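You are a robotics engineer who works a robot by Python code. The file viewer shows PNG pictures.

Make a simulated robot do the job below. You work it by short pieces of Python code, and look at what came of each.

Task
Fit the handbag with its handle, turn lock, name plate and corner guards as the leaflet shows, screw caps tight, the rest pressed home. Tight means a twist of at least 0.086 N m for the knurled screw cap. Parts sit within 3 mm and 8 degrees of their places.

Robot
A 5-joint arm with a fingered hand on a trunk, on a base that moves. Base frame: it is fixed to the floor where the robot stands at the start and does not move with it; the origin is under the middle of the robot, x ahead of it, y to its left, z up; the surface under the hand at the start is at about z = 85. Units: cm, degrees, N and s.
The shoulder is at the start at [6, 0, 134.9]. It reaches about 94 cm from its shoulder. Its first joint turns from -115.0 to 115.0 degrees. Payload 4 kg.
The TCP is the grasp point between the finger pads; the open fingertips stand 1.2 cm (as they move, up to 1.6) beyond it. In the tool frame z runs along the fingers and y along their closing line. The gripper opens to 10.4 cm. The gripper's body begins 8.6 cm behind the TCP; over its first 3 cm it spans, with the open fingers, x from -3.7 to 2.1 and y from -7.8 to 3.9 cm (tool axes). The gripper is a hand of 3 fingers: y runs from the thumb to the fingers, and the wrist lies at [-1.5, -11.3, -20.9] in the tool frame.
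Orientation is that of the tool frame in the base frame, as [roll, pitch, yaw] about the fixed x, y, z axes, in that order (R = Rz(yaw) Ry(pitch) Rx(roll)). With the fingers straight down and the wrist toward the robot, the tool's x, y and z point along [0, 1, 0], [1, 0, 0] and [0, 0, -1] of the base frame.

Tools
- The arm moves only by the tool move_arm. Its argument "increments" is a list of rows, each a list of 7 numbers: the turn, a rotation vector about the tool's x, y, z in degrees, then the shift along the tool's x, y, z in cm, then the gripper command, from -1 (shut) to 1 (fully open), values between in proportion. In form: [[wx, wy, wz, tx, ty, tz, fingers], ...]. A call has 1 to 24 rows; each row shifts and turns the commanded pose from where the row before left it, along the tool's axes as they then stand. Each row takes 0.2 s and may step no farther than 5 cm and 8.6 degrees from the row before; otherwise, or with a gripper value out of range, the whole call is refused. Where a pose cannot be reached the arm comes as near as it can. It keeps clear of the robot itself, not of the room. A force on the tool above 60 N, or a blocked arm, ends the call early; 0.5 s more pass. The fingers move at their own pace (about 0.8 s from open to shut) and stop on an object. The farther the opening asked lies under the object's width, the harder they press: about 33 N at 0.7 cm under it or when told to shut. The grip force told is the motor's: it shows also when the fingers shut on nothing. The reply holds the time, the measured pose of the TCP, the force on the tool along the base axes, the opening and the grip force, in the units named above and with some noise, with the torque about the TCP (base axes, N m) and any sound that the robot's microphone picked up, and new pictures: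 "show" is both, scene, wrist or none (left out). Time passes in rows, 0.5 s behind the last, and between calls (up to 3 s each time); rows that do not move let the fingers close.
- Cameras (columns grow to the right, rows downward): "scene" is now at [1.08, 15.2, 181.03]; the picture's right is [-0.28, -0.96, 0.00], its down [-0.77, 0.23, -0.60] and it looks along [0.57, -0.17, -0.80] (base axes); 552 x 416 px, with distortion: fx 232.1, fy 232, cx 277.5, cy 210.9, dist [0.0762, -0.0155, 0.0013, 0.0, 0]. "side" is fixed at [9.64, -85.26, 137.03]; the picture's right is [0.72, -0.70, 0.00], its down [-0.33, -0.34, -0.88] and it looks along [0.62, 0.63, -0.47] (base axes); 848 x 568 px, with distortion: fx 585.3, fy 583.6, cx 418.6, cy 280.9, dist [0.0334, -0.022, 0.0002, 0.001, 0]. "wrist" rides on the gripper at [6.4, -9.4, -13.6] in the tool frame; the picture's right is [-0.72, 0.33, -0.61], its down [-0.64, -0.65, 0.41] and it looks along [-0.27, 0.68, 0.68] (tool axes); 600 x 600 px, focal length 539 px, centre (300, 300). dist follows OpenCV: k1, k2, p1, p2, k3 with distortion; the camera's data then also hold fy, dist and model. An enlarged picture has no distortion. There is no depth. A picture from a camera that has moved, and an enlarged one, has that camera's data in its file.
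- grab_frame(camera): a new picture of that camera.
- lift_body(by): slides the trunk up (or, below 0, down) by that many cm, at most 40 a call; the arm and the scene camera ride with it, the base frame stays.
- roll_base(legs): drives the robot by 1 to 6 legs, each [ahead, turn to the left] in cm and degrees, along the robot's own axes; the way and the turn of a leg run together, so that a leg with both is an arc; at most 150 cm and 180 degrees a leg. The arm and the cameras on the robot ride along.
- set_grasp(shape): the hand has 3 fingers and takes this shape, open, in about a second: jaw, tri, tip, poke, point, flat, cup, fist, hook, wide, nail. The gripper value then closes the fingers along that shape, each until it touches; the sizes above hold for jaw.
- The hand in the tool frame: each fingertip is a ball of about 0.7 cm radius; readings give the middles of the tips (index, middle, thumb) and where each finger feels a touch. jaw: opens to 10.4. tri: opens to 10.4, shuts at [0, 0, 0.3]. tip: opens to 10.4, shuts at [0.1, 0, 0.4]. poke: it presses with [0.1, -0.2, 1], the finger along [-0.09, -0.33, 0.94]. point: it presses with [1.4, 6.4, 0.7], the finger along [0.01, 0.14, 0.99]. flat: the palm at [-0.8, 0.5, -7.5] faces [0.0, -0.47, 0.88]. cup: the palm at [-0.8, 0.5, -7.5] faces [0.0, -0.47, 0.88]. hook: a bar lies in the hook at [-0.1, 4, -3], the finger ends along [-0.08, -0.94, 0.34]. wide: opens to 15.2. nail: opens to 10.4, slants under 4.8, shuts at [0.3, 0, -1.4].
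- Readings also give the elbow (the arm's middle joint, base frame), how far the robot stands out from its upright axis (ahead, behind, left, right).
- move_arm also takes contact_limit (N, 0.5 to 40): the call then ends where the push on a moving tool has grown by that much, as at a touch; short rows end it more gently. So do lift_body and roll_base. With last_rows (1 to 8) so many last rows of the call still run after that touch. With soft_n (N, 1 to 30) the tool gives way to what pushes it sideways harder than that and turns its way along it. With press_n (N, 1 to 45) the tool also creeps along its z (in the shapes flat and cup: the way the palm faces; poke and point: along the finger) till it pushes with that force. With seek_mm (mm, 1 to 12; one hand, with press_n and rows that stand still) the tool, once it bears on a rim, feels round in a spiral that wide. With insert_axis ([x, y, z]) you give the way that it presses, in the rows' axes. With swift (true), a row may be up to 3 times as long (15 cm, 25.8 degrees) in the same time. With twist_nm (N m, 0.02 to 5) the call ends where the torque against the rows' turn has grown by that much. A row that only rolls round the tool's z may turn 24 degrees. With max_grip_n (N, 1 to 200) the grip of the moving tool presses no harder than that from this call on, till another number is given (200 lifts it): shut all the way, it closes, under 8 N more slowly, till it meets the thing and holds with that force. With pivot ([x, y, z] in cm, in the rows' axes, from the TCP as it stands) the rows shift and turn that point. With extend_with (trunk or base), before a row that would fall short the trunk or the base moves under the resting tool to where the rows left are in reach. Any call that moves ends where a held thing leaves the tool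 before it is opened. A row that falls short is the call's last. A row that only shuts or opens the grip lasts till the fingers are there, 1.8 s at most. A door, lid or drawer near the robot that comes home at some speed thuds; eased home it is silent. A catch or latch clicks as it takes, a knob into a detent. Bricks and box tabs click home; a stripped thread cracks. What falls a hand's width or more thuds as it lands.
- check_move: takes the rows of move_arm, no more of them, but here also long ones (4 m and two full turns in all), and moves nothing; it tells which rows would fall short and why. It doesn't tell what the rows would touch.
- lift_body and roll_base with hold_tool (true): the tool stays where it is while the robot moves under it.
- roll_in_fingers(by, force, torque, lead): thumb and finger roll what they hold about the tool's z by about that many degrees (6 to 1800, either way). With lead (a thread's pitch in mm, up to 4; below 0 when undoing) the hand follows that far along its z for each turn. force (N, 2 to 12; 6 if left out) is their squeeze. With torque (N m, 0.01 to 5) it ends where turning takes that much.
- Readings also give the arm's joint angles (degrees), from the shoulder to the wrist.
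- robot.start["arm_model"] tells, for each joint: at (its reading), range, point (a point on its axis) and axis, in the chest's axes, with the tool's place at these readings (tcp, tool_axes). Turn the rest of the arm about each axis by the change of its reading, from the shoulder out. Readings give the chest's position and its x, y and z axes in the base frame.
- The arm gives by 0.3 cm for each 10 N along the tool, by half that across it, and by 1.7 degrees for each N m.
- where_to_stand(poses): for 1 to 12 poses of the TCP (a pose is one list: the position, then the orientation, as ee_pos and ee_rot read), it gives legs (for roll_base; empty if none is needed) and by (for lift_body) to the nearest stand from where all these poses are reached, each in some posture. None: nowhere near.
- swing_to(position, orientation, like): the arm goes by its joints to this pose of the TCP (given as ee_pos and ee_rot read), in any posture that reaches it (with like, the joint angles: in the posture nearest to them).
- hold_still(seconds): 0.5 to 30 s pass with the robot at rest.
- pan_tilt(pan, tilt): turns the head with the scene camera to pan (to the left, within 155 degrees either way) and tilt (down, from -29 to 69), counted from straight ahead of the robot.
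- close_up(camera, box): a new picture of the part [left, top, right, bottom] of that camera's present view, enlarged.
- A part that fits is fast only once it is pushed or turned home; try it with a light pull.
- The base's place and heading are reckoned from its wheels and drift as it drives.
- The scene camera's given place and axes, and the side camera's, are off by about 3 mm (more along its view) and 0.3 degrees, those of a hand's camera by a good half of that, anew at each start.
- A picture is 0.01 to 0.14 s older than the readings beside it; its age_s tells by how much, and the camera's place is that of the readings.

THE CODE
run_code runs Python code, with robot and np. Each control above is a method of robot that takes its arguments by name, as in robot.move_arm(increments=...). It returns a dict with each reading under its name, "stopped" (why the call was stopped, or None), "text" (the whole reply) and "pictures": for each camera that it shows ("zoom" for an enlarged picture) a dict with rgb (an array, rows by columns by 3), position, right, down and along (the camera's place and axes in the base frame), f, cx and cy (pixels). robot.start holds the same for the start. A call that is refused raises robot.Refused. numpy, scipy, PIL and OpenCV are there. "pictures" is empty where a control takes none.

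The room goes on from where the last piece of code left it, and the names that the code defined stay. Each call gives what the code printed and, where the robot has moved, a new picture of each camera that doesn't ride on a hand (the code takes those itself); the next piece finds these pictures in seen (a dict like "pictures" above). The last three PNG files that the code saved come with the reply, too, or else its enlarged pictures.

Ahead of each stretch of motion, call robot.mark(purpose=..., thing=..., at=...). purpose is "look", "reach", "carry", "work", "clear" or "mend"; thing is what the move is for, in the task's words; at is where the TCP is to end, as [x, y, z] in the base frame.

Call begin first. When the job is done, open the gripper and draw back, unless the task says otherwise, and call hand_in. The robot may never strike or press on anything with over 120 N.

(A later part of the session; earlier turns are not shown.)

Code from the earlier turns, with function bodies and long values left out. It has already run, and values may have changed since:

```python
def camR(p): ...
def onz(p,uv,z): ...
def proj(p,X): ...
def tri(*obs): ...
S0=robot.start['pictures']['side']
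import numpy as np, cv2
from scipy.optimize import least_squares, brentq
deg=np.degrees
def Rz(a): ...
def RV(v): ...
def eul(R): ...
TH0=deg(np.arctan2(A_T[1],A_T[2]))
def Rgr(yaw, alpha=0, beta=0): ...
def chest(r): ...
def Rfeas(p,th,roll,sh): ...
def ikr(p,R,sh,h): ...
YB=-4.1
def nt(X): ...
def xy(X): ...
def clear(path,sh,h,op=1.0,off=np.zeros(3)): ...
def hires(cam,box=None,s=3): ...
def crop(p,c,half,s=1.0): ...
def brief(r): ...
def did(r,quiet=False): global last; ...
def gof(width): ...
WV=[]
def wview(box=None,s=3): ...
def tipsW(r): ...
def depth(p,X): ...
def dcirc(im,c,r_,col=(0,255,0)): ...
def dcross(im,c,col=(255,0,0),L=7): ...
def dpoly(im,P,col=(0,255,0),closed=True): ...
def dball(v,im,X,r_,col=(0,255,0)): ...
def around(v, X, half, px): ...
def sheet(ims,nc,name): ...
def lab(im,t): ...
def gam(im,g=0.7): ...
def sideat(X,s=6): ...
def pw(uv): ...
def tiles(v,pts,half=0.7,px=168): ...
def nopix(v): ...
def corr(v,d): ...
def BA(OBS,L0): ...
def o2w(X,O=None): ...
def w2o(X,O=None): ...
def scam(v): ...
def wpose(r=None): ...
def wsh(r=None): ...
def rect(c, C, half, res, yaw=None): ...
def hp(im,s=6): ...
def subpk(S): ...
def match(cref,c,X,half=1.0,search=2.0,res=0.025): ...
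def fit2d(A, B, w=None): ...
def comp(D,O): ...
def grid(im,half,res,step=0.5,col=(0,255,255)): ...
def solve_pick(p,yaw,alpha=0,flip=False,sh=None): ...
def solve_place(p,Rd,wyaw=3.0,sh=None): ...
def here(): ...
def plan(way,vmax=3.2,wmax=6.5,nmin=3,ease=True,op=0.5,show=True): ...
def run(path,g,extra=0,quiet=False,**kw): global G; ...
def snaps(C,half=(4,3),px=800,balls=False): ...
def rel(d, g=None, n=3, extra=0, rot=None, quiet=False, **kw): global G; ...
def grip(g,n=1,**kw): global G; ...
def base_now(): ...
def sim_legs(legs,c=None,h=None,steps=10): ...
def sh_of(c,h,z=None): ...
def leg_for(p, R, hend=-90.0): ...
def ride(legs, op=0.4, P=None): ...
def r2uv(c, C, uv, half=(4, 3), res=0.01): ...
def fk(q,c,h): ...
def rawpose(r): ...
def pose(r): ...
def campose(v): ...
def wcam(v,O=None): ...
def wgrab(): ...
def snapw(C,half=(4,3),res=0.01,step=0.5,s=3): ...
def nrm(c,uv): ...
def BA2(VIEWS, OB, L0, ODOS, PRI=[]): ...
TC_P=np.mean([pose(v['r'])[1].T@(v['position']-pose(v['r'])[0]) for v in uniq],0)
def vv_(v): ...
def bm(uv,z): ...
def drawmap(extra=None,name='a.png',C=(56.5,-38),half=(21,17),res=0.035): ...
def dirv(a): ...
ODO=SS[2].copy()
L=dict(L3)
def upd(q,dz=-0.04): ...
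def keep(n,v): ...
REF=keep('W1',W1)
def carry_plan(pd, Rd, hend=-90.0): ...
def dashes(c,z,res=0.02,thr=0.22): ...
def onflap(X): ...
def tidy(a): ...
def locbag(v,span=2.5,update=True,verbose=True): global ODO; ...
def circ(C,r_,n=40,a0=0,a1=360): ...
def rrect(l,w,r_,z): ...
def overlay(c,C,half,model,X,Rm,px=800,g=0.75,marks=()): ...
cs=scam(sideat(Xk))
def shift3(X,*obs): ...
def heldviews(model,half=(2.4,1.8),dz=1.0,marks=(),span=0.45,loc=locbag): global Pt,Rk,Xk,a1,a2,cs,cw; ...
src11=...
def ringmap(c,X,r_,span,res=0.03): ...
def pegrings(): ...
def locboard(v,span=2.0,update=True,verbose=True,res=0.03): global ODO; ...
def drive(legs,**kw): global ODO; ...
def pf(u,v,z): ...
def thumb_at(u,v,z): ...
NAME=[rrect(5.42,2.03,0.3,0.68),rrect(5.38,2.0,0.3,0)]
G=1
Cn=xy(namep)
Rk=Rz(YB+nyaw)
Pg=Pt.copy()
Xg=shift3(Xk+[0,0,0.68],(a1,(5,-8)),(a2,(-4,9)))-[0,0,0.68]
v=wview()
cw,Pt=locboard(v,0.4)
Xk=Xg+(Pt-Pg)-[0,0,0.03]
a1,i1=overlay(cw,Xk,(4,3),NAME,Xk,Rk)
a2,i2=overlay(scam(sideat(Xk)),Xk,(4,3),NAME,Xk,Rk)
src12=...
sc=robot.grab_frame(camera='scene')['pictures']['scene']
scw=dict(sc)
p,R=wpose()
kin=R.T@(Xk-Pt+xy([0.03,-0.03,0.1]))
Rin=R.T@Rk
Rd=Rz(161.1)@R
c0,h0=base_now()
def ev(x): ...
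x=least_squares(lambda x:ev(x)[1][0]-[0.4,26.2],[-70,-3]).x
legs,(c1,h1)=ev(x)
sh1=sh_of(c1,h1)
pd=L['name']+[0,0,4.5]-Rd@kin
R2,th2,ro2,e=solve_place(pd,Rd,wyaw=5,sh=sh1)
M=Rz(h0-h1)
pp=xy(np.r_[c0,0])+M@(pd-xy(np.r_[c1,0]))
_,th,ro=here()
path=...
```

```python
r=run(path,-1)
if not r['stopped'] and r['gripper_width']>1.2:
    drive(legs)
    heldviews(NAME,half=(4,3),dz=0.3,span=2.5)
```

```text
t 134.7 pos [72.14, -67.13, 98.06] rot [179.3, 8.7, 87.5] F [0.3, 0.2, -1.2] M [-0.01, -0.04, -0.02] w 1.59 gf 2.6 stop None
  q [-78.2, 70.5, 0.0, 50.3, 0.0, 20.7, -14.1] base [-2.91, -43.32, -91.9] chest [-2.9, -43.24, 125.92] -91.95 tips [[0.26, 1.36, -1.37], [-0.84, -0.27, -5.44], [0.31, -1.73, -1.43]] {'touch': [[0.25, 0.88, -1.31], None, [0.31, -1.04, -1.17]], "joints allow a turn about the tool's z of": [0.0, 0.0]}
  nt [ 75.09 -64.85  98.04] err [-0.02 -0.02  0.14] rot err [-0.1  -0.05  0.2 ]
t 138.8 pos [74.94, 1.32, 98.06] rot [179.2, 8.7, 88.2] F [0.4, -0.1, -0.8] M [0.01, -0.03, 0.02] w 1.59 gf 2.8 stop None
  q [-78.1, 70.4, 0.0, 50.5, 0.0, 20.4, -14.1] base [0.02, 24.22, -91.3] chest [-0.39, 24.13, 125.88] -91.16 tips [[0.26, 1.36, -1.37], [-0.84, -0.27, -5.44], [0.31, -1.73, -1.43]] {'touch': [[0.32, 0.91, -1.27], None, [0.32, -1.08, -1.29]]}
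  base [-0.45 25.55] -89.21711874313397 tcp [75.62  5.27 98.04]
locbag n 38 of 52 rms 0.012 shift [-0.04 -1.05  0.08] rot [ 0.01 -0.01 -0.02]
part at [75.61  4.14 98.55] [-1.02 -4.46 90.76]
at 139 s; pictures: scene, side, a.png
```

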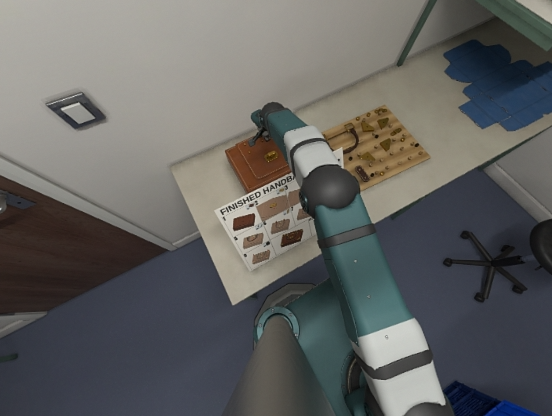

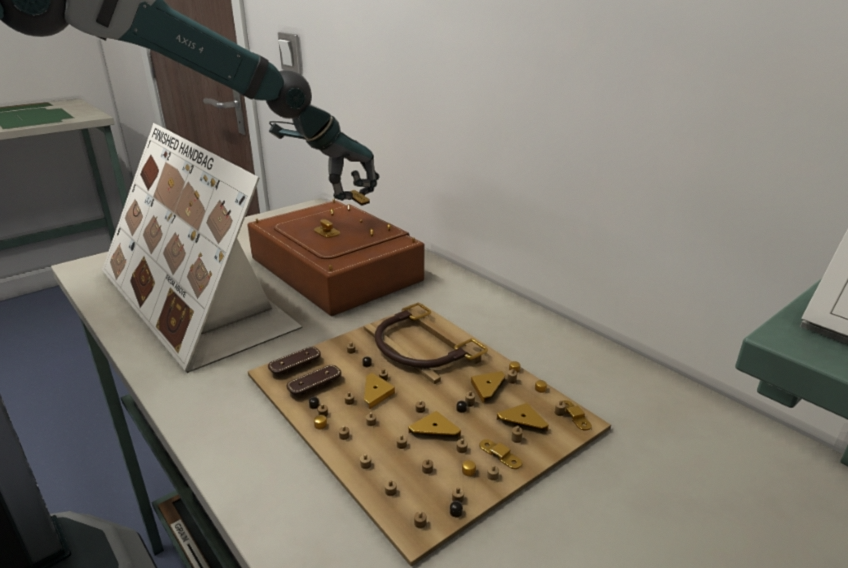

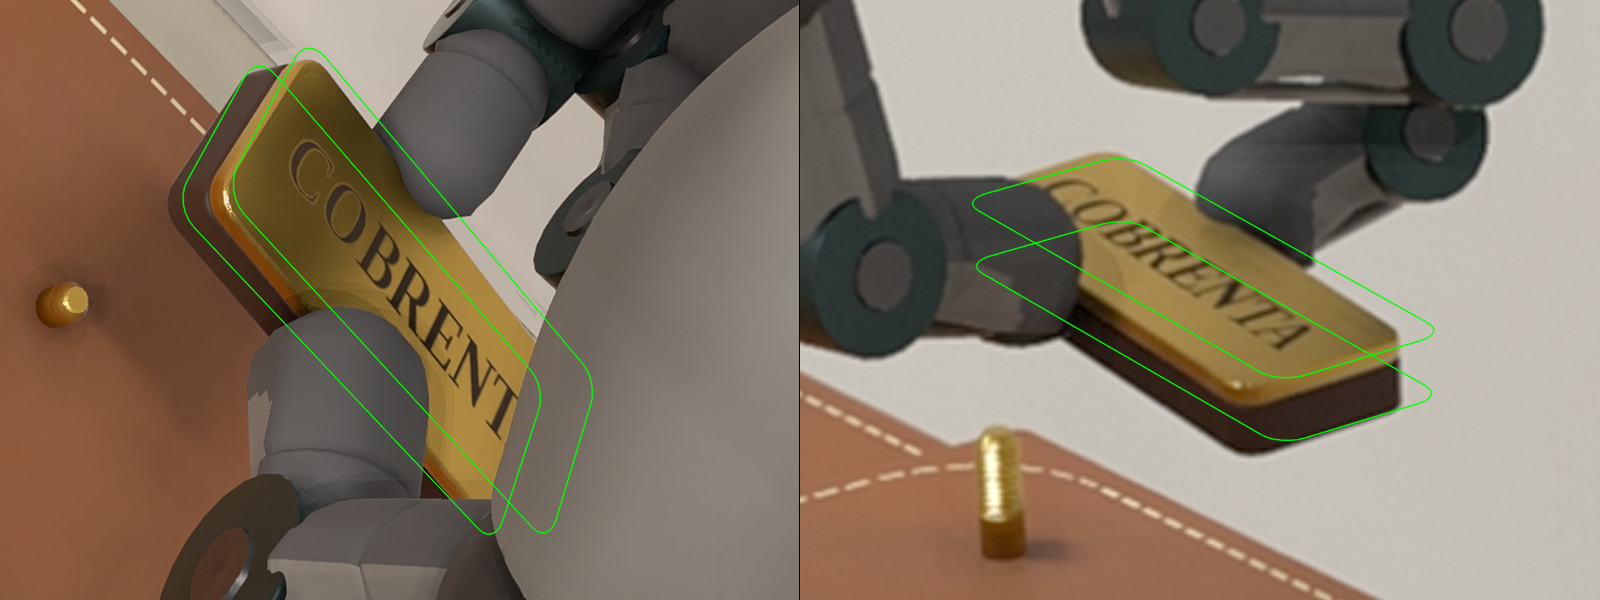

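```python
src13=r'''
def fitpart(model,X,Rm,clicks,sp=0.4,sr=5.0,verbose=True):
    def res(x):
        M=RV(x[3:])@Rm;out=[]
        for c,k,pts in clicks:
            Q=model[k]@M.T+X+x[:3];P=proj(c,Q);sc=depth(c,X)/c['f']
            for uv in pts:
                uv=np.array([uv[0]%800,uv[1]%600],float)
                if len(P)==1: out+=list((P[0]-uv)*sc/0.025);continue
                A=P;B=np.roll(P,-1,0);d=B-A;t=np.clip(((uv-A)*d).sum(1)/np.maximum((d*d).sum(1),1e-9),0,1);e=A+t[:,None]*d-uv;i=np.argmin((e*e).sum(1))
                out.append(np.linalg.norm(e[i])*np.sign(d[i,0]*e[i,1]-d[i,1]*e[i,0])*sc/0.025)
        return np.r_[out,x[:3]/sp,x[3:]/sr]
    s=least_squares(res,np.zeros(6),loss='soft_l1',diff_step=1e-4);x=s.x
    if verbose: print('fit shift',nt(x[:3]),'rot',nt(x[3:]),'rms cm',(np.sqrt(np.mean(s.fun[:-6]**2))*0.025).round(3),'-> at',nt(X+x[:3]),'euler',eul(RV(x[3:])@Rm)-[0,0,YB])
    return X+x[:3],RV(x[3:])@Rm
def redraw(model,X,Rm,cams,name='a.png',marks=()):
    ims=[]
    for c in cams:
        im=gam(c['rgb'],0.75)
        for m in model:
            if len(m)>1: dpoly(im,proj(c,m@Rm.T+X))
            else: dcross(im,proj(c,m@Rm.T+X)[0],(0,255,0),4)
        for m in marks: dpoly(im,proj(c,m),(0,255,255))
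        ims.append(im)
    sheet(ims,2,name)
def setheld(X,Rm):
    global kin,Rin,Xk,Rk
    R=wpose()[1];kin=R.T@(X-Pt);Rin=R.T@Rm;Xk,Rk=X,Rm
'''
open('kin13.py','w').write(src13);exec(src13)
NAME=[rrect(5.42,2.02,0.3,0.66),rrect(5.36,1.96,0.3,0.02),rrect(5.44,2.04,0.3,0.5)]
cl=[(a1,0,[(345,97),(480,270),(530,330),(305,60)]),(a1,1,[(205,120),(168,200),(220,282),(265,330)]),(a1,2,[(245,120),(208,195),(255,275),(445,485)]),
(a2,0,[(1050,165),(1110,153),(1170,185),(1350,298),(1397,335)]),(a2,1,[(1100,362),(1200,430),(1250,455),(1330,435),(1400,402)]),(a2,2,[(1150,350),(1240,405),(1320,385)])]
X_,R_=fitpart(NAME,Xk+xy([-0.25,0.1,0]),Rk,cl);setheld(X_,R_);redraw(NAME,X_,R_,[a1,a2]);print(base_now())
```

```text
fit shift [ 0.03  0.01 -0.01] rot [ 1.94 -2.91 -0.48] rms cm 0.037 -> at [75.39  4.26 98.54] euler [-3.96 -6.37 90.56]
(array([-0.49, 24.53]), np.float64(-89.23752418040496))
at 139 s; pictures: a.png
```

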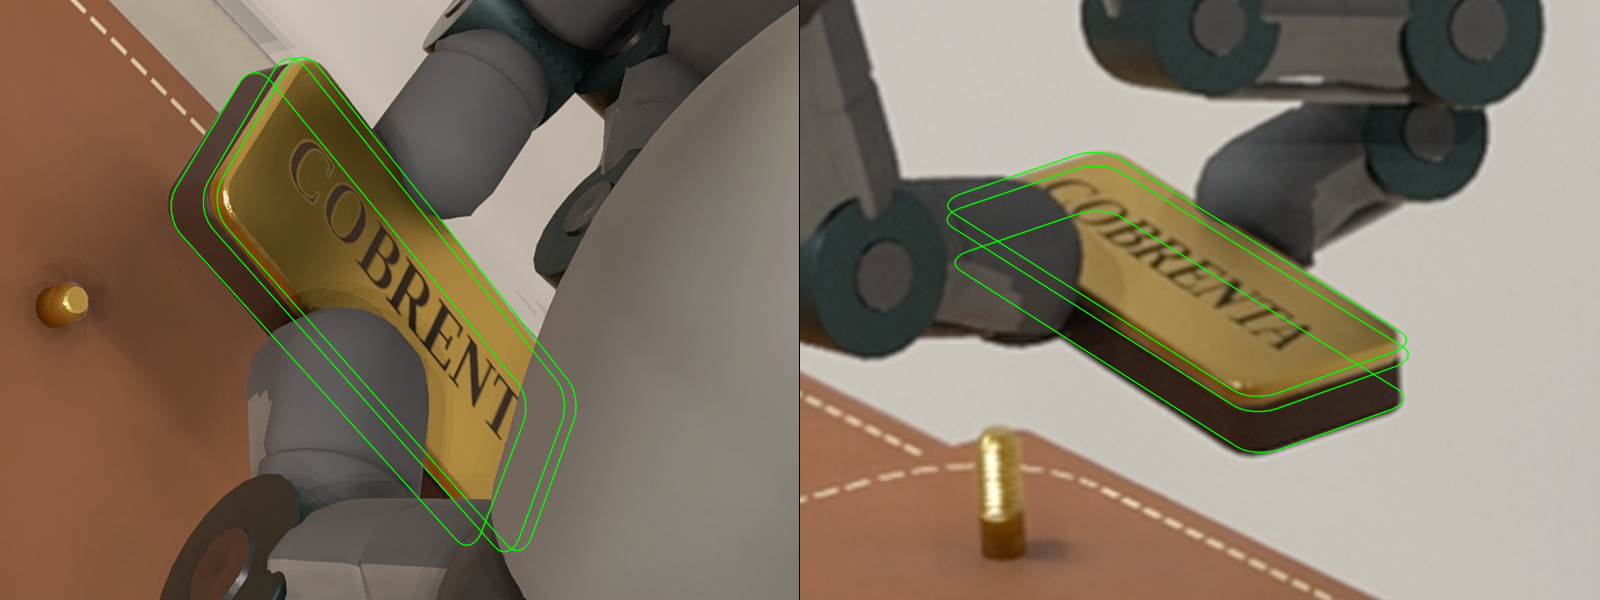

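```python
def goheld(Xt,Rt,via=1.3,wyaw=1.5,vmax=1.1,g=-1,op=0.1,**kw):
    # bring the held part's origin to Xt with attitude as near Rt as the arm allows
    p,R=wpose();Rd=Rt@Rin.T;off=Pt-p
    R2,th2,ro2,e=solve_place(Xt-Rd@kin,Rd,wyaw);tgt=Xt-R2@kin-off
    print('left over (n,t,z deg)',nt(e))
    way=([(tgt+[0,0,via],th2,ro2)] if via else [])+[(tgt,th2,ro2)]
    return run(plan(way,vmax=vmax,wmax=3,nmin=6 if via else 3,op=op),g,extra=1,**kw)
stud=L['name'];MK=[circ(stud,0.14),circ(stud-[0,0,0.53],0.25)]
goheld(stud+[0,0,0.33],Rz(YB+89.7))
heldviews(NAME,half=(4,3),dz=0.3,marks=MK+[circ(L['LB'],0.14),circ(L['LF'],0.14)])
```

```text
left over (n,t,z deg) [ 6.27 -1.03  1.93]
rows 6 clear {'fore': 3.6, 'upper': 16.9, 'hand': 12.3, 'cam': 14.0, 'tip': 28.2, 'fing': 23.3} qmin [-79.  71.  37.  22. -15.  66.] qmax [-78.3  80.2  48.5  27.6 -14.4  68.2]
t 140.5 pos [75.96, 1.86, 93.61] rot [-178.1, 9.0, 90.0] F [-0.2, 0.3, -1.3] M [0.03, 0.01, -0.02] w 1.59 gf 3.0 stop None
  q [-78.7, 80.6, 0.0, 36.5, 0.0, 26.8, -15.2] base [0.02, 24.2, -91.3] chest [-0.44, 24.25, 126.01] -91.19 tips [[0.26, 1.36, -1.37], [-0.84, -0.27, -5.44], [0.31, -1.73, -1.43]] {'touch': [[0.31, 0.95, -1.3], None, [0.36, -1.12, -1.18]], "joints allow a turn about the tool's z of": [0.0, 0.0]}
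  nt [76.52  4.83 93.7 ] err [ 0.06 -0.03  0.06] rot err [-0.08 -0.16 -0.07]
locbag n 53 of 76 rms 0.019 shift [-0.   -0.06  0.04] rot [ 0.08 -0.02  0.04]
part at [76.35  4.8  94.18] [-1.27 -6.18 91.72]
at 141 s; pictures: scene, side, a.png
```

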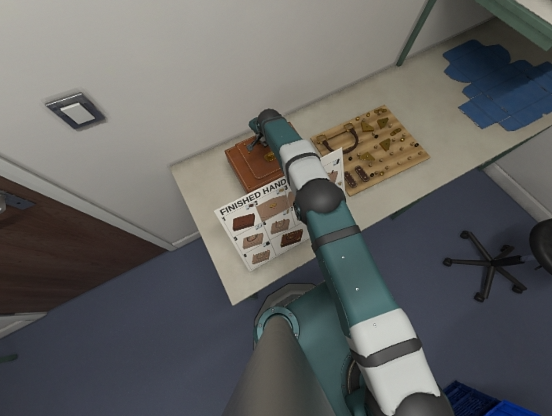

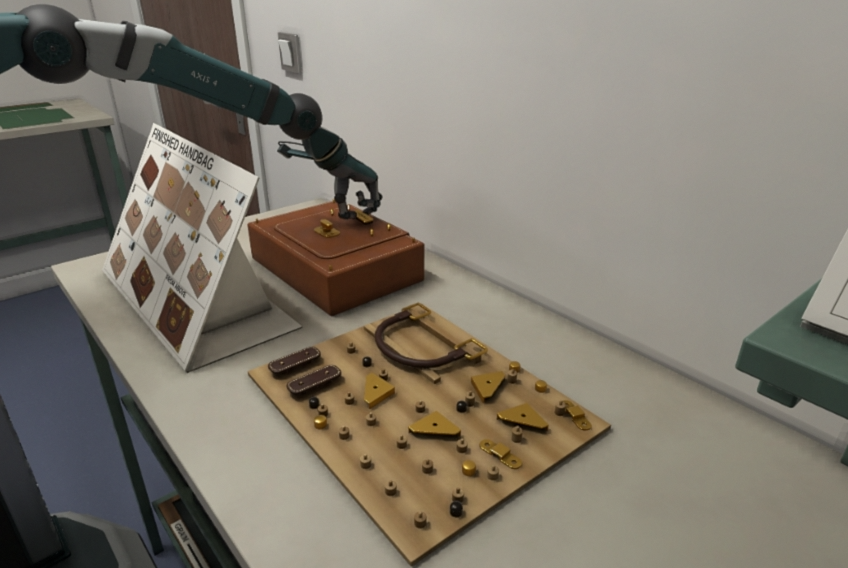

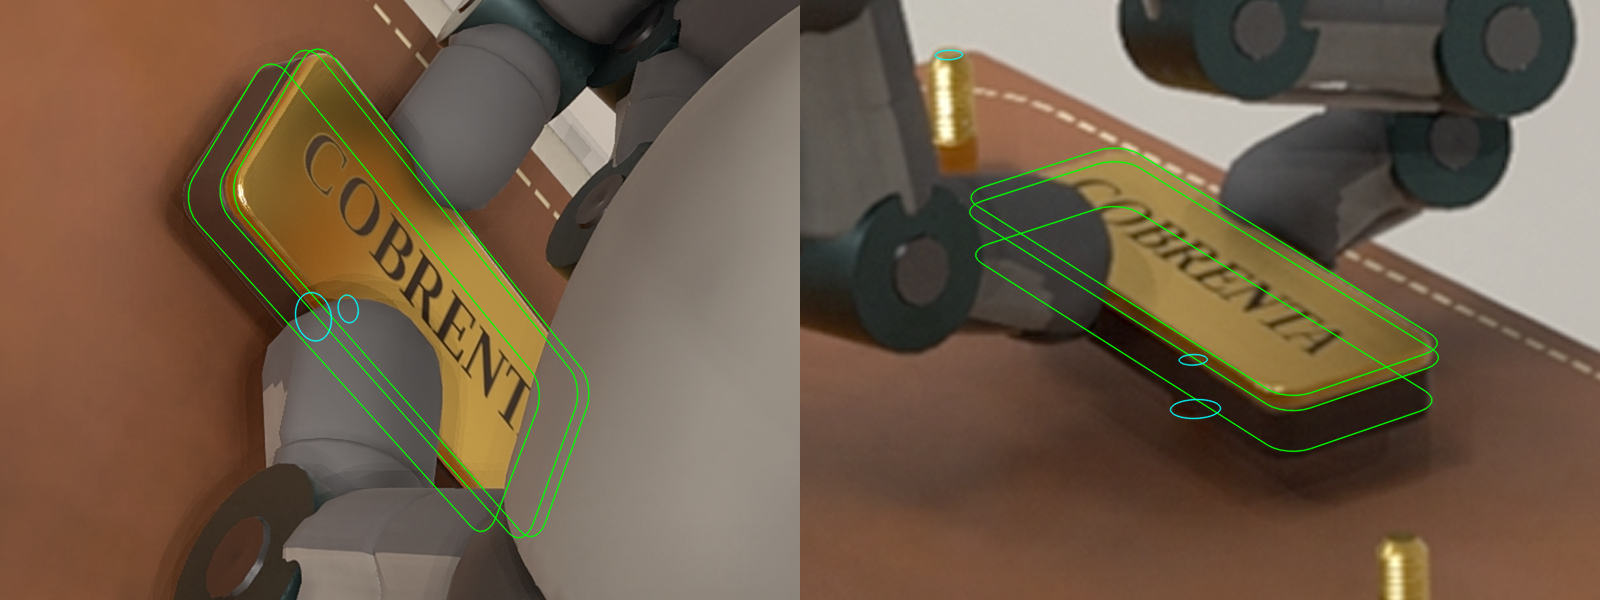

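```python
rel([-0.04,0.07,-0.15],n=2,quiet=True)
robot.mark(purpose='work',thing='name plate',at=(wpose()[0]-[0,0,0.7]).round(1).tolist())
rel([0,0,-0.75],n=8,contact_limit=2.5)
heldviews(NAME,half=(4,3),dz=0.3,marks=MK)
```

```text
nt [76.37  4.91 93.58] stop None
t 143.5 pos [75.87, 2.09, 92.84] rot [-178.1, 9.0, 90.0] F [0.0, 1.7, 1.3] M [0.0, 0.0, -0.01] w 1.6 gf 2.8 stop stopped in row 8: the force on the tool changed by as much as was asked; the commanded pose now lies on the row's line, as far along as the tool got
  q [-78.8, 81.5, 0.0, 35.9, 0.0, 26.5, -15.2] base [0.02, 24.21, -91.3] chest [-0.45, 24.26, 126.01] -91.19 tips [[0.26, 1.36, -1.37], [-0.84, -0.27, -5.44], [0.31, -1.73, -1.43]] {'touch': [[0.18, 0.89, -1.29], None, [0.21, -1.1, -1.17]], "joints allow a turn about the tool's z of": [0.0, 0.0], 'stopped in row 8': "the force on the tool changed by as much as was asked; the commanded pose now lies on the row's line, as far along as the tool got"}
  nt [76.45  4.96 92.96] stop stopped in row 8: the force on the tool changed by as much as was aske
locbag n 52 of 75 rms 0.01 shift [ 0.01 -0.08  0.02] rot [ 0.06 -0.01 -0.08]
part at [76.29  4.92 93.41] [-1.27 -6.18 91.7 ]
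at 144 s; pictures: scene, side, a.png
```

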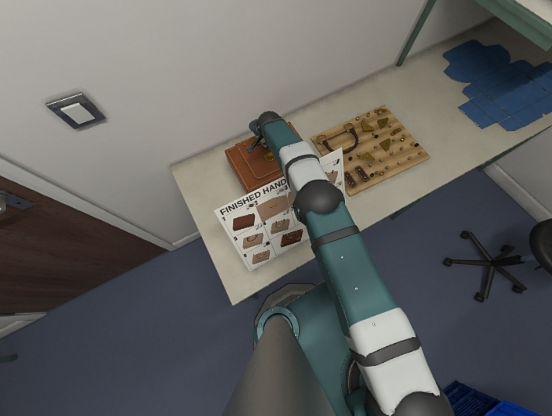

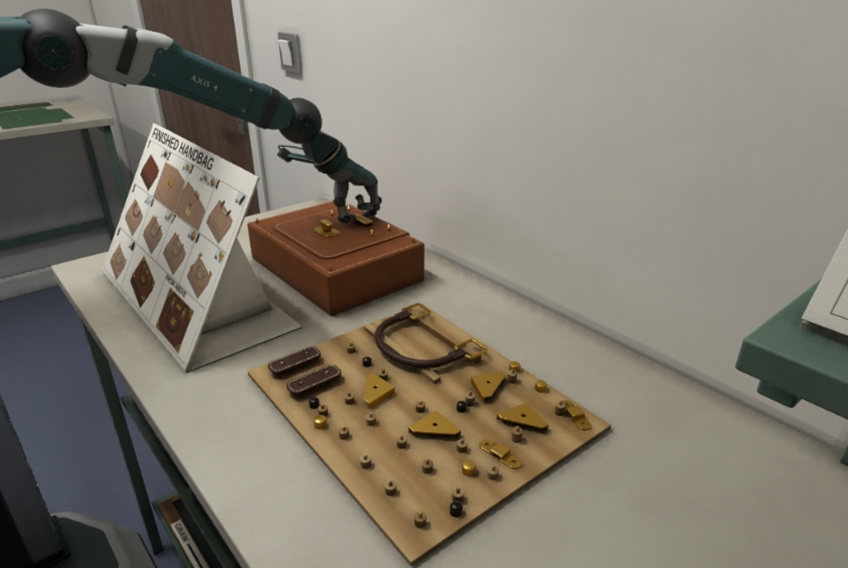

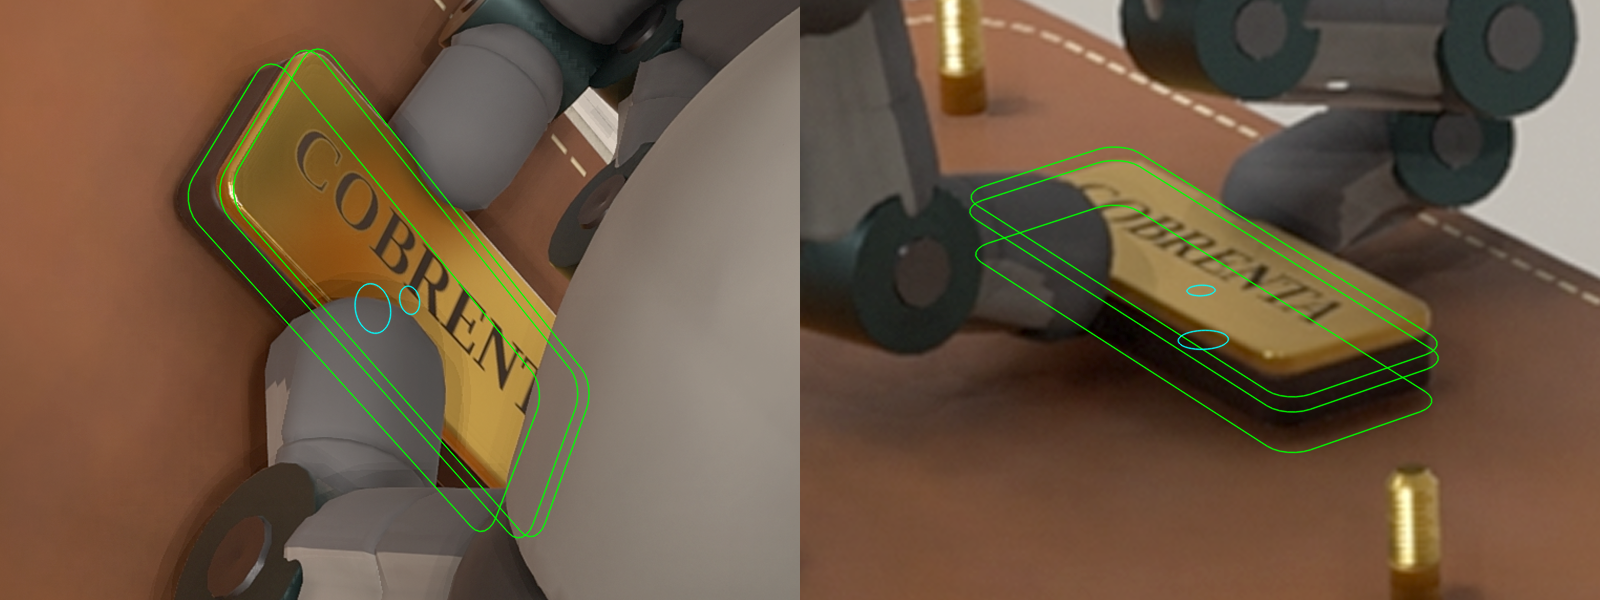

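```python
rel([0,0,0.1],g=[gof(2.2),gof(2.7)],n=2,extra=1,quiet=True)
p,th,ro=here();off=Pt-p;off[2]=0
top=93.3+0.7+0.2
R=Rfeas(p,TH0,0,wsh()[0]);tgt=np.r_[stud[:2],top+0.45]-R@np.array([0.25,-0.1,-0.62])
path=plan([(p+[0,0,0.9],th,ro),(tgt+[0,0,0.25],(th+TH0)/2,ro/2),(tgt,TH0,0)],vmax=0.6,wmax=4,nmin=7,op=0.1)
n=len(path);run(path,np.interp(np.arange(n),[2,n-2],[G,-1]),extra=2,max_grip_n=12)
heldviews(NAME[:0],half=(4,3),dz=0.3)
Xs=np.r_[stud[:2],93.48];a1,i1=overlay(cw,Xs+[0,0,.5],(4,3),NAME,Xs,Rz(YB+89.7));a2,i2=overlay(cs,Xs+[0,0,.5],(4,3),NAME,Xs,Rz(YB+89.7));sheet([i1,i2],2,'a.png')
```

```text
nt [76.4   4.9  93.03] stop None
rows 8 clear {'fore': 3.3, 'upper': 16.8, 'hand': 11.8, 'cam': 15.5, 'tip': 30.3, 'fing': 25.5} qmin [-79.  78.  37.  24. -15.  68.] qmax [-77.9  80.7  41.2  26.7   0.   68.2]
t 147.4 pos [75.75, 1.77, 94.04] rot [-179.5, 0.2, 77.0] F [0.5, -0.3, 0.0] M [-0.01, -0.02, 0.0] w 0.0 gf 0.1 stop None
  q [-77.9, 78.6, 0.0, 40.4, 0.0, 24.4, -0.3] base [0.02, 24.21, -91.3] chest [-0.44, 24.24, 126.01] -91.19 tips [[0.38, 0.46, -1.32], [-0.91, -0.32, -4.75], [0.29, -0.99, -1.47]] {'mean force': [0.16, -0.38, -0.25], "joints allow a turn about the tool's z of": [0.0, 0.0]}
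  nt [76.35  4.58 94.09] err [ 0.01 -0.05  0.06] rot err [-0.07  0.47  0.23]
locbag n 48 of 63 rms 0.013 shift [-0.04  0.02 -0.04] rot [ 0.05 -0.01  0.05]
part at [76.13  4.62 94.48] [ -2.73 -14.93  79.11]
at 147 s; pictures: scene, side, a.png
```

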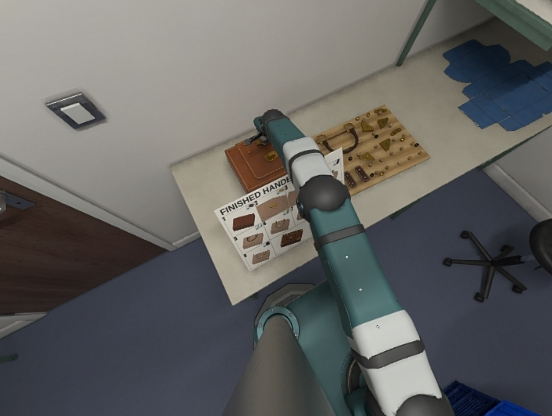

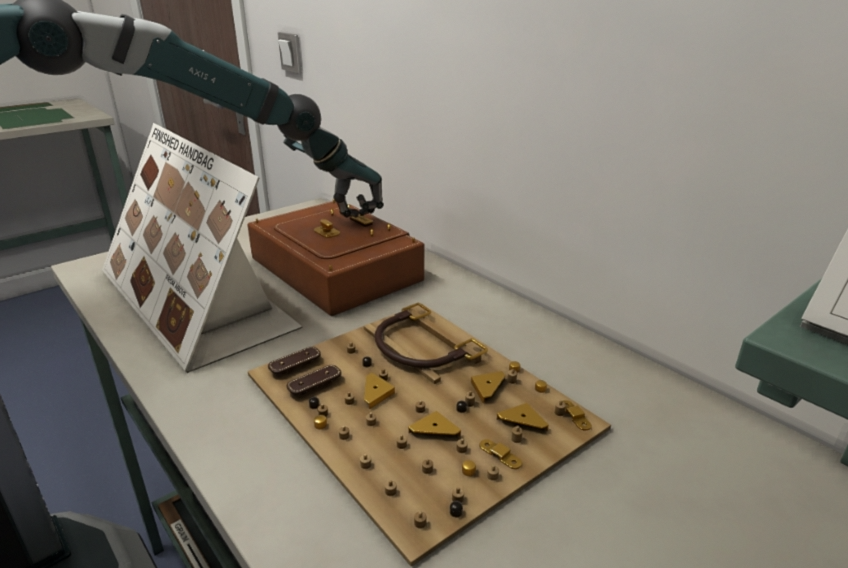

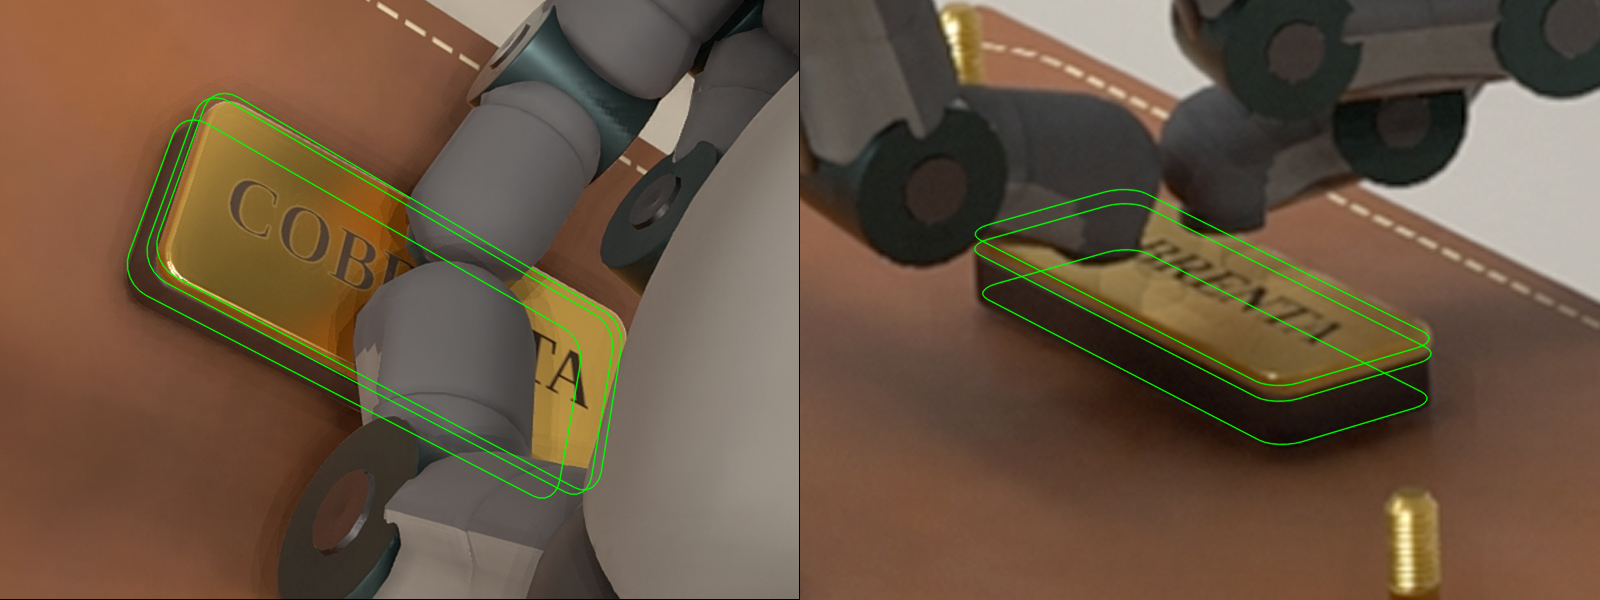

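```python
r=rel([0.08,0.03,-1.9],n=10,contact_limit=17)
heldviews(NAME[:0],half=(4,3),dz=0.3)
Xs=np.r_[stud[:2],93.3];a1,i1=overlay(cw,Xs+[0,0,.5],(4,3),NAME,Xs,Rz(YB+89.7));a2,i2=overlay(cs,Xs+[0,0,.5],(4,3),NAME,Xs,Rz(YB+89.7));sheet([i1,i2],2,'a.png')
```

```text
t 150.0 pos [76.05, 2.11, 93.3] rot [179.7, -0.1, 76.8] F [-0.5, 0.4, 4.3] M [0.05, -0.02, -0.02] w 0.0 gf 12.3 stop stopped in row 10: the force on the tool changed by as much as was asked; the commanded pose now lies on the row's line, as far along as the tool got
  q [-78.1, 79.7, 0.0, 39.6, 0.0, 23.4, 0.2] base [0.02, 24.21, -91.2] chest [-0.47, 24.28, 125.89] -91.15 tips [[0.42, 0.32, -1.48], [-0.9, -0.18, -5.92], [0.2, -0.71, -1.53]] {"joints allow a turn about the tool's z of": [0.0, 0.0], 'heard': 'snap', 'stopped in row 10': "the force on the tool changed by as much as was asked; the commanded pose now lies on the row's line, as far along as the tool got"}
  nt [76.6   4.96 93.32] stop stopped in row 10: the force on the tool changed by as much as was ask
locbag n 53 of 69 rms 0.01 shift [-0.04 -0.09  0.06] rot [ 0.03 -0.02 -0.07]
part at [76.37  4.88 93.81] [ -3.5  -15.22  79.07]
at 150 s; pictures: scene, side, a.png
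```

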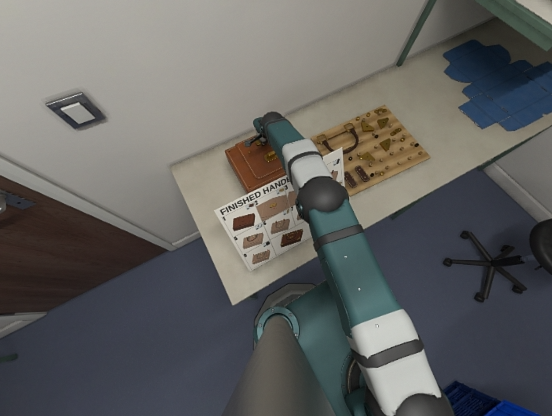

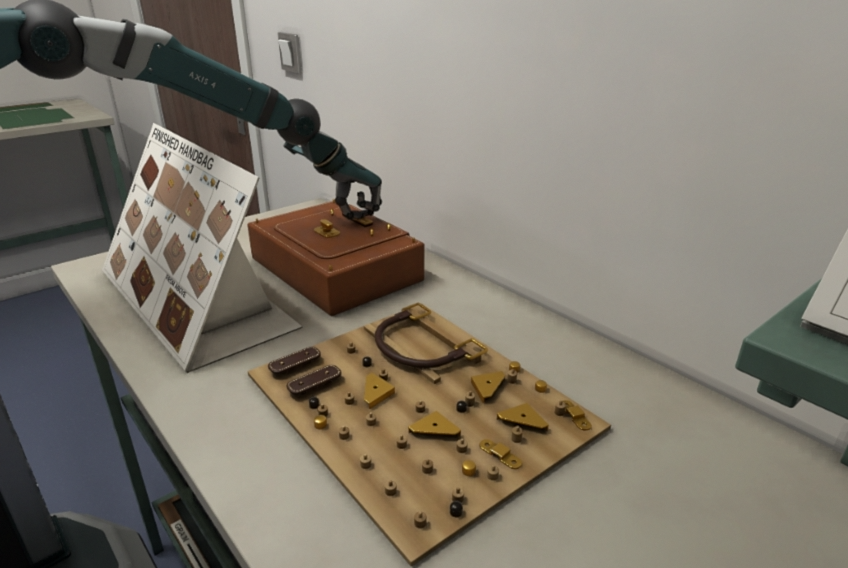

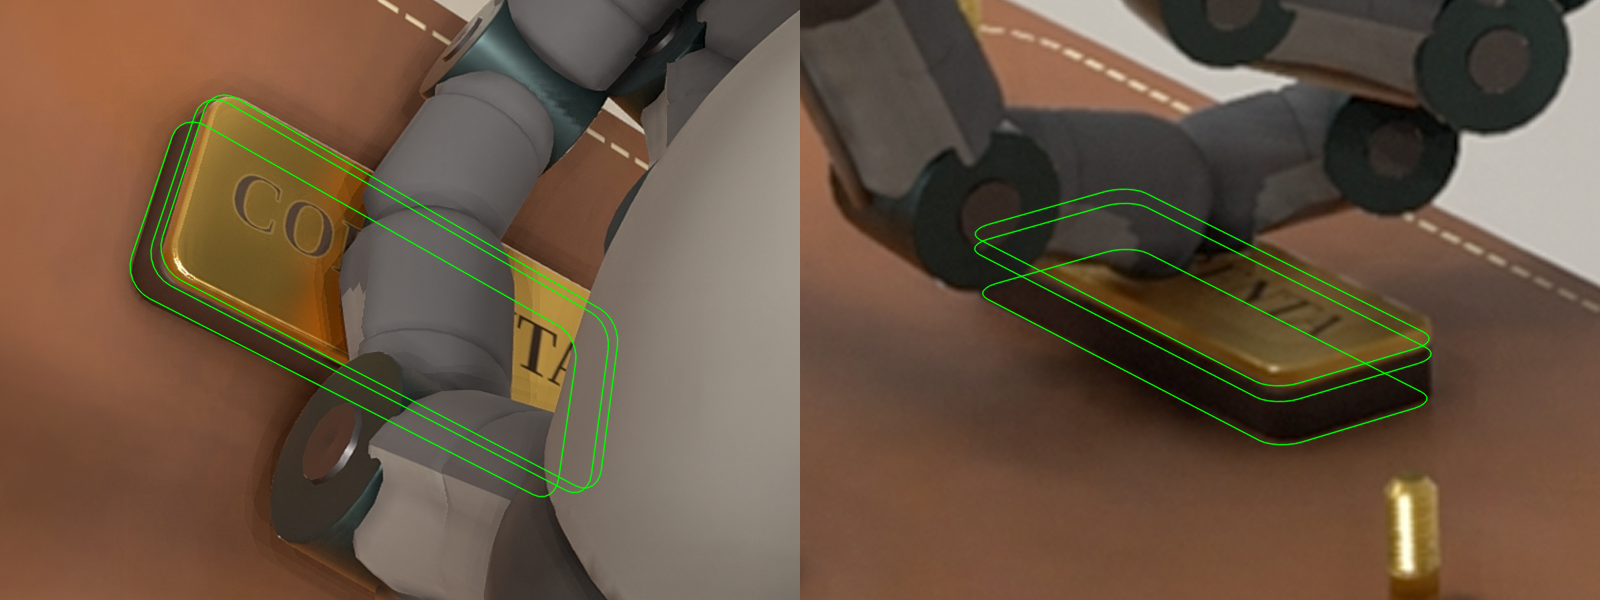

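```python
robot.mark(purpose='clear',thing='name plate',at=[71,1,100])
p,th,ro=here()
run(plan([(p+[0,0,2.0],th,ro),(p+xy([-5,-1.5,7.5]),th,ro)],vmax=2.6,nmin=5),np.linspace(-0.9,0.2,5)[-1],quiet=True)
v=wview();cw,Pt=locbag(v,0.45)
i1=grid(rect(cw,np.r_[stud[:2],94.03],(4,3),0.01),(4,3),0.01)
tabs={'t1':(L['p1a']+L['p1b'])/2,'t2':(L['p2a']+L['p2b'])/2}
i2=grid(rect(REF,np.r_[tabs['t1'][:2],87.08],(5,3.75),0.0125,YB-90),(5,3.75),0.0125)
sheet([i1,i2],2,'a.png')
pick1=np.r_[tabs['t1'][:2],87.25]+xy([0,0.15,0]);tyaw=YB-2.1
robot.mark(purpose='reach',thing='leather tab',at=pick1.round(1).tolist())
did(robot.set_grasp(shape='jaw'),True);G=1
legs=leg_for(pick1,Rgr(tyaw));ride(legs,1);drive(legs)
R,th,ro,b=solve_pick(pick1,tyaw);print(th,ro,b)
path=plan([(xy([57,-27,97]),th,ro),(pick1+xy([0.5,-1,4.5]),th,ro),(pick1+[0,0,2.6],th,ro)],op=0.8)
```

```text
rows 5 clear {'fore': 4.1, 'upper': 18.1, 'hand': 10.5, 'cam': 11.9, 'tip': 21.2, 'fing': 17.4} qmin [-78.  60.  41.  17.   0.  62.] qmax [-76.2  77.9  65.7  24.4   0.2  67.7]
  nt [ 71.4    3.17 100.86] err [-0.15 -0.2   0.03] rot err [-0.16  0.16  0.05]
locbag n 60 of 88 rms 0.011 shift [ 0.19  0.11 -0.04] rot [ 0.01 -0.03 -0.  ]
legs [[37.5, -0.7]] end base [ -0.17 -12.8 ] -90.0 tcp [ 71.62 -35.07 100.89] clear {'fore': 9.3, 'upper': 27.8, 'hand': 10.7, 'cam': 12.1, 'tip': 19.1, 'fing': 16.4}
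t 155.0 pos [69.81, -36.87, 100.73] rot [180.0, 0.1, 74.8] F [-1.3, -0.2, -0.7] M [0.02, 0.01, 0.05] w 10.02 gf 0.1 stop None
  q [-76.1, 60.2, 0.0, 65.9, 0.0, 16.8, -0.2] base [-1.07, -12.54, -90.9] chest [-1.33, -12.7, 125.77] -91.45 tips [[0.63, 5.65, 0.38], [-1.09, 5.89, 0.4], [0.02, -5.91, 0.16]] {}
  base [ -0.09 -13.25] -89.59218921199674 tcp [ 71.8  -35.03 100.68]
37.00149869252293 0.622279040368222 -0.3741479090347937
rows 12 clear {'fore': 11.8, 'upper': 32.6, 'hand': 6.5, 'cam': 4.9, 'tip': 9.7, 'fing': 8.2} qmin [-88.  42.  70. -30.  -0.  39.] qmax [-76.2  57.9 124.9  15.    0.6  61.1]
at 155 s; pictures: scene, side, a.png
```

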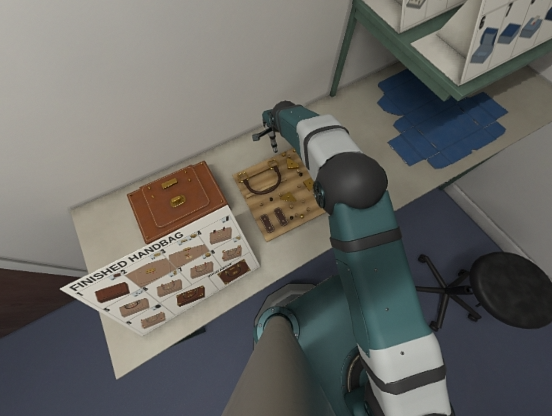

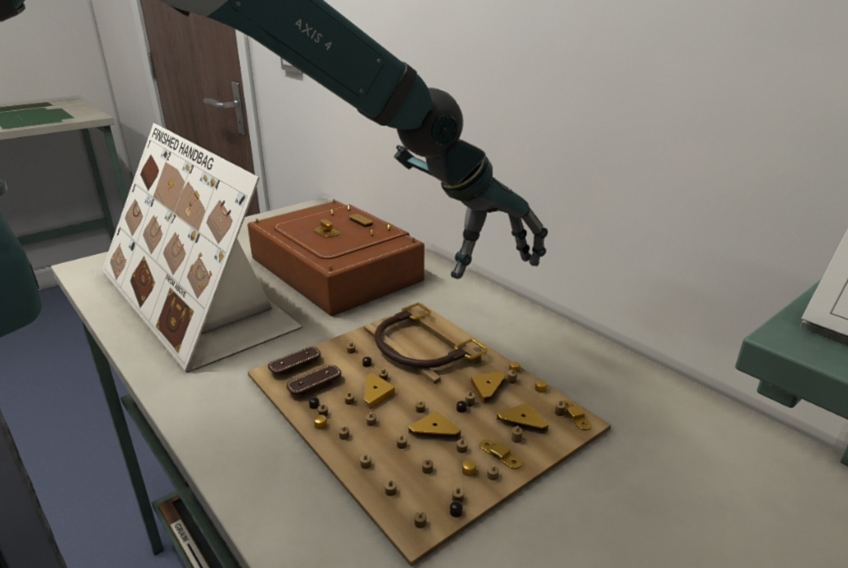

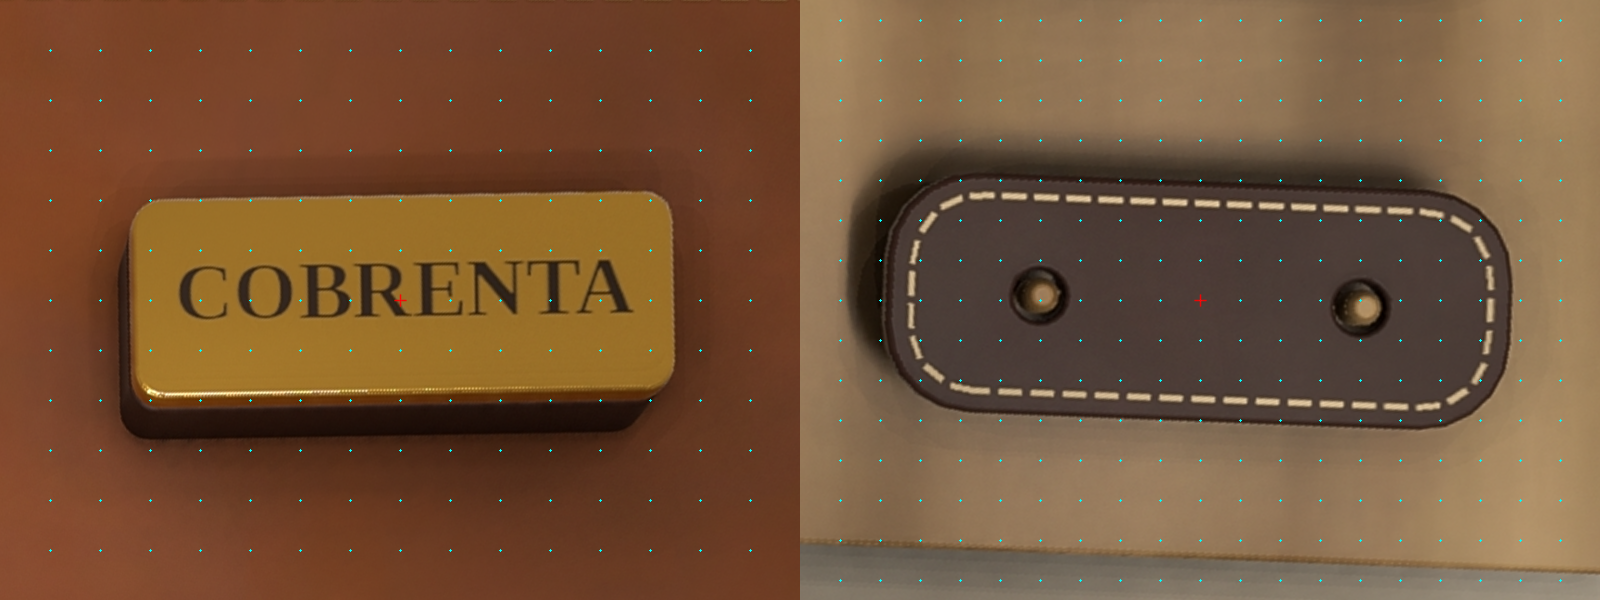

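```python
run(path,np.interp(np.arange(len(path)),[0,6],[1,gof(8.7)]))
TAB=[rrect(7.8,3.0,1.1,0.35),rrect(7.8,3.0,1.1,0.05),circ([2,0,0.4],0.35),circ([-2,0,0.4],0.35),np.array([[2,0,0.4]]),np.array([[-2,0,0.4]])]
def look(model,X,Rm,half=(5,3.75),dz=0.3,loc=locboard,span=2.0,marks=()):
    global a1,a2,cw,cs,Pt
    v=wview();cw,Pt=loc(v,span);cs=scam(sideat(X));print('tcp',nt(Pt))
    a1,_=overlay(cw,X+[0,0,dz],half,[],X,Rm);a2,_=overlay(cs,X+[0,0,dz],half,[],X,Rm);redraw(model,X,Rm,[a1,a2],marks=marks)
Xk=np.r_[tabs['t1'][:2],86.68];Rk=Rz(tyaw)
look(TAB,Xk,Rk)
```

```text
t 157.8 pos [45.61, -20.02, 89.91] rot [179.9, -0.3, 86.1] F [-0.2, 0.1, -0.3] M [-0.01, 0.01, -0.03] w 8.49 gf 0.0 stop None
  q [-88.0, 48.7, 0.0, 124.7, 0.0, -30.4, 0.6] base [-1.07, -12.53, -90.9] chest [-1.25, -12.66, 125.98] -91.42 tips [[0.62, 4.96, 0.42], [-1.16, 5.0, 0.38], [0.04, -5.18, 0.3]] {"joints allow a turn about the tool's z of": [0.0, 0.0]}
  nt [ 47.12 -19.    89.89] err [-0.14  0.03  0.04] rot err [-0.04 -0.04  0.06]
locboard n 3 of 5 rms 0.024 shift [-0.23  0.29  0.  ] rot [ 0.01  0.01 -0.22]
tcp [ 46.88 -18.71  89.89]
at 158 s; pictures: scene, side, a.png
```

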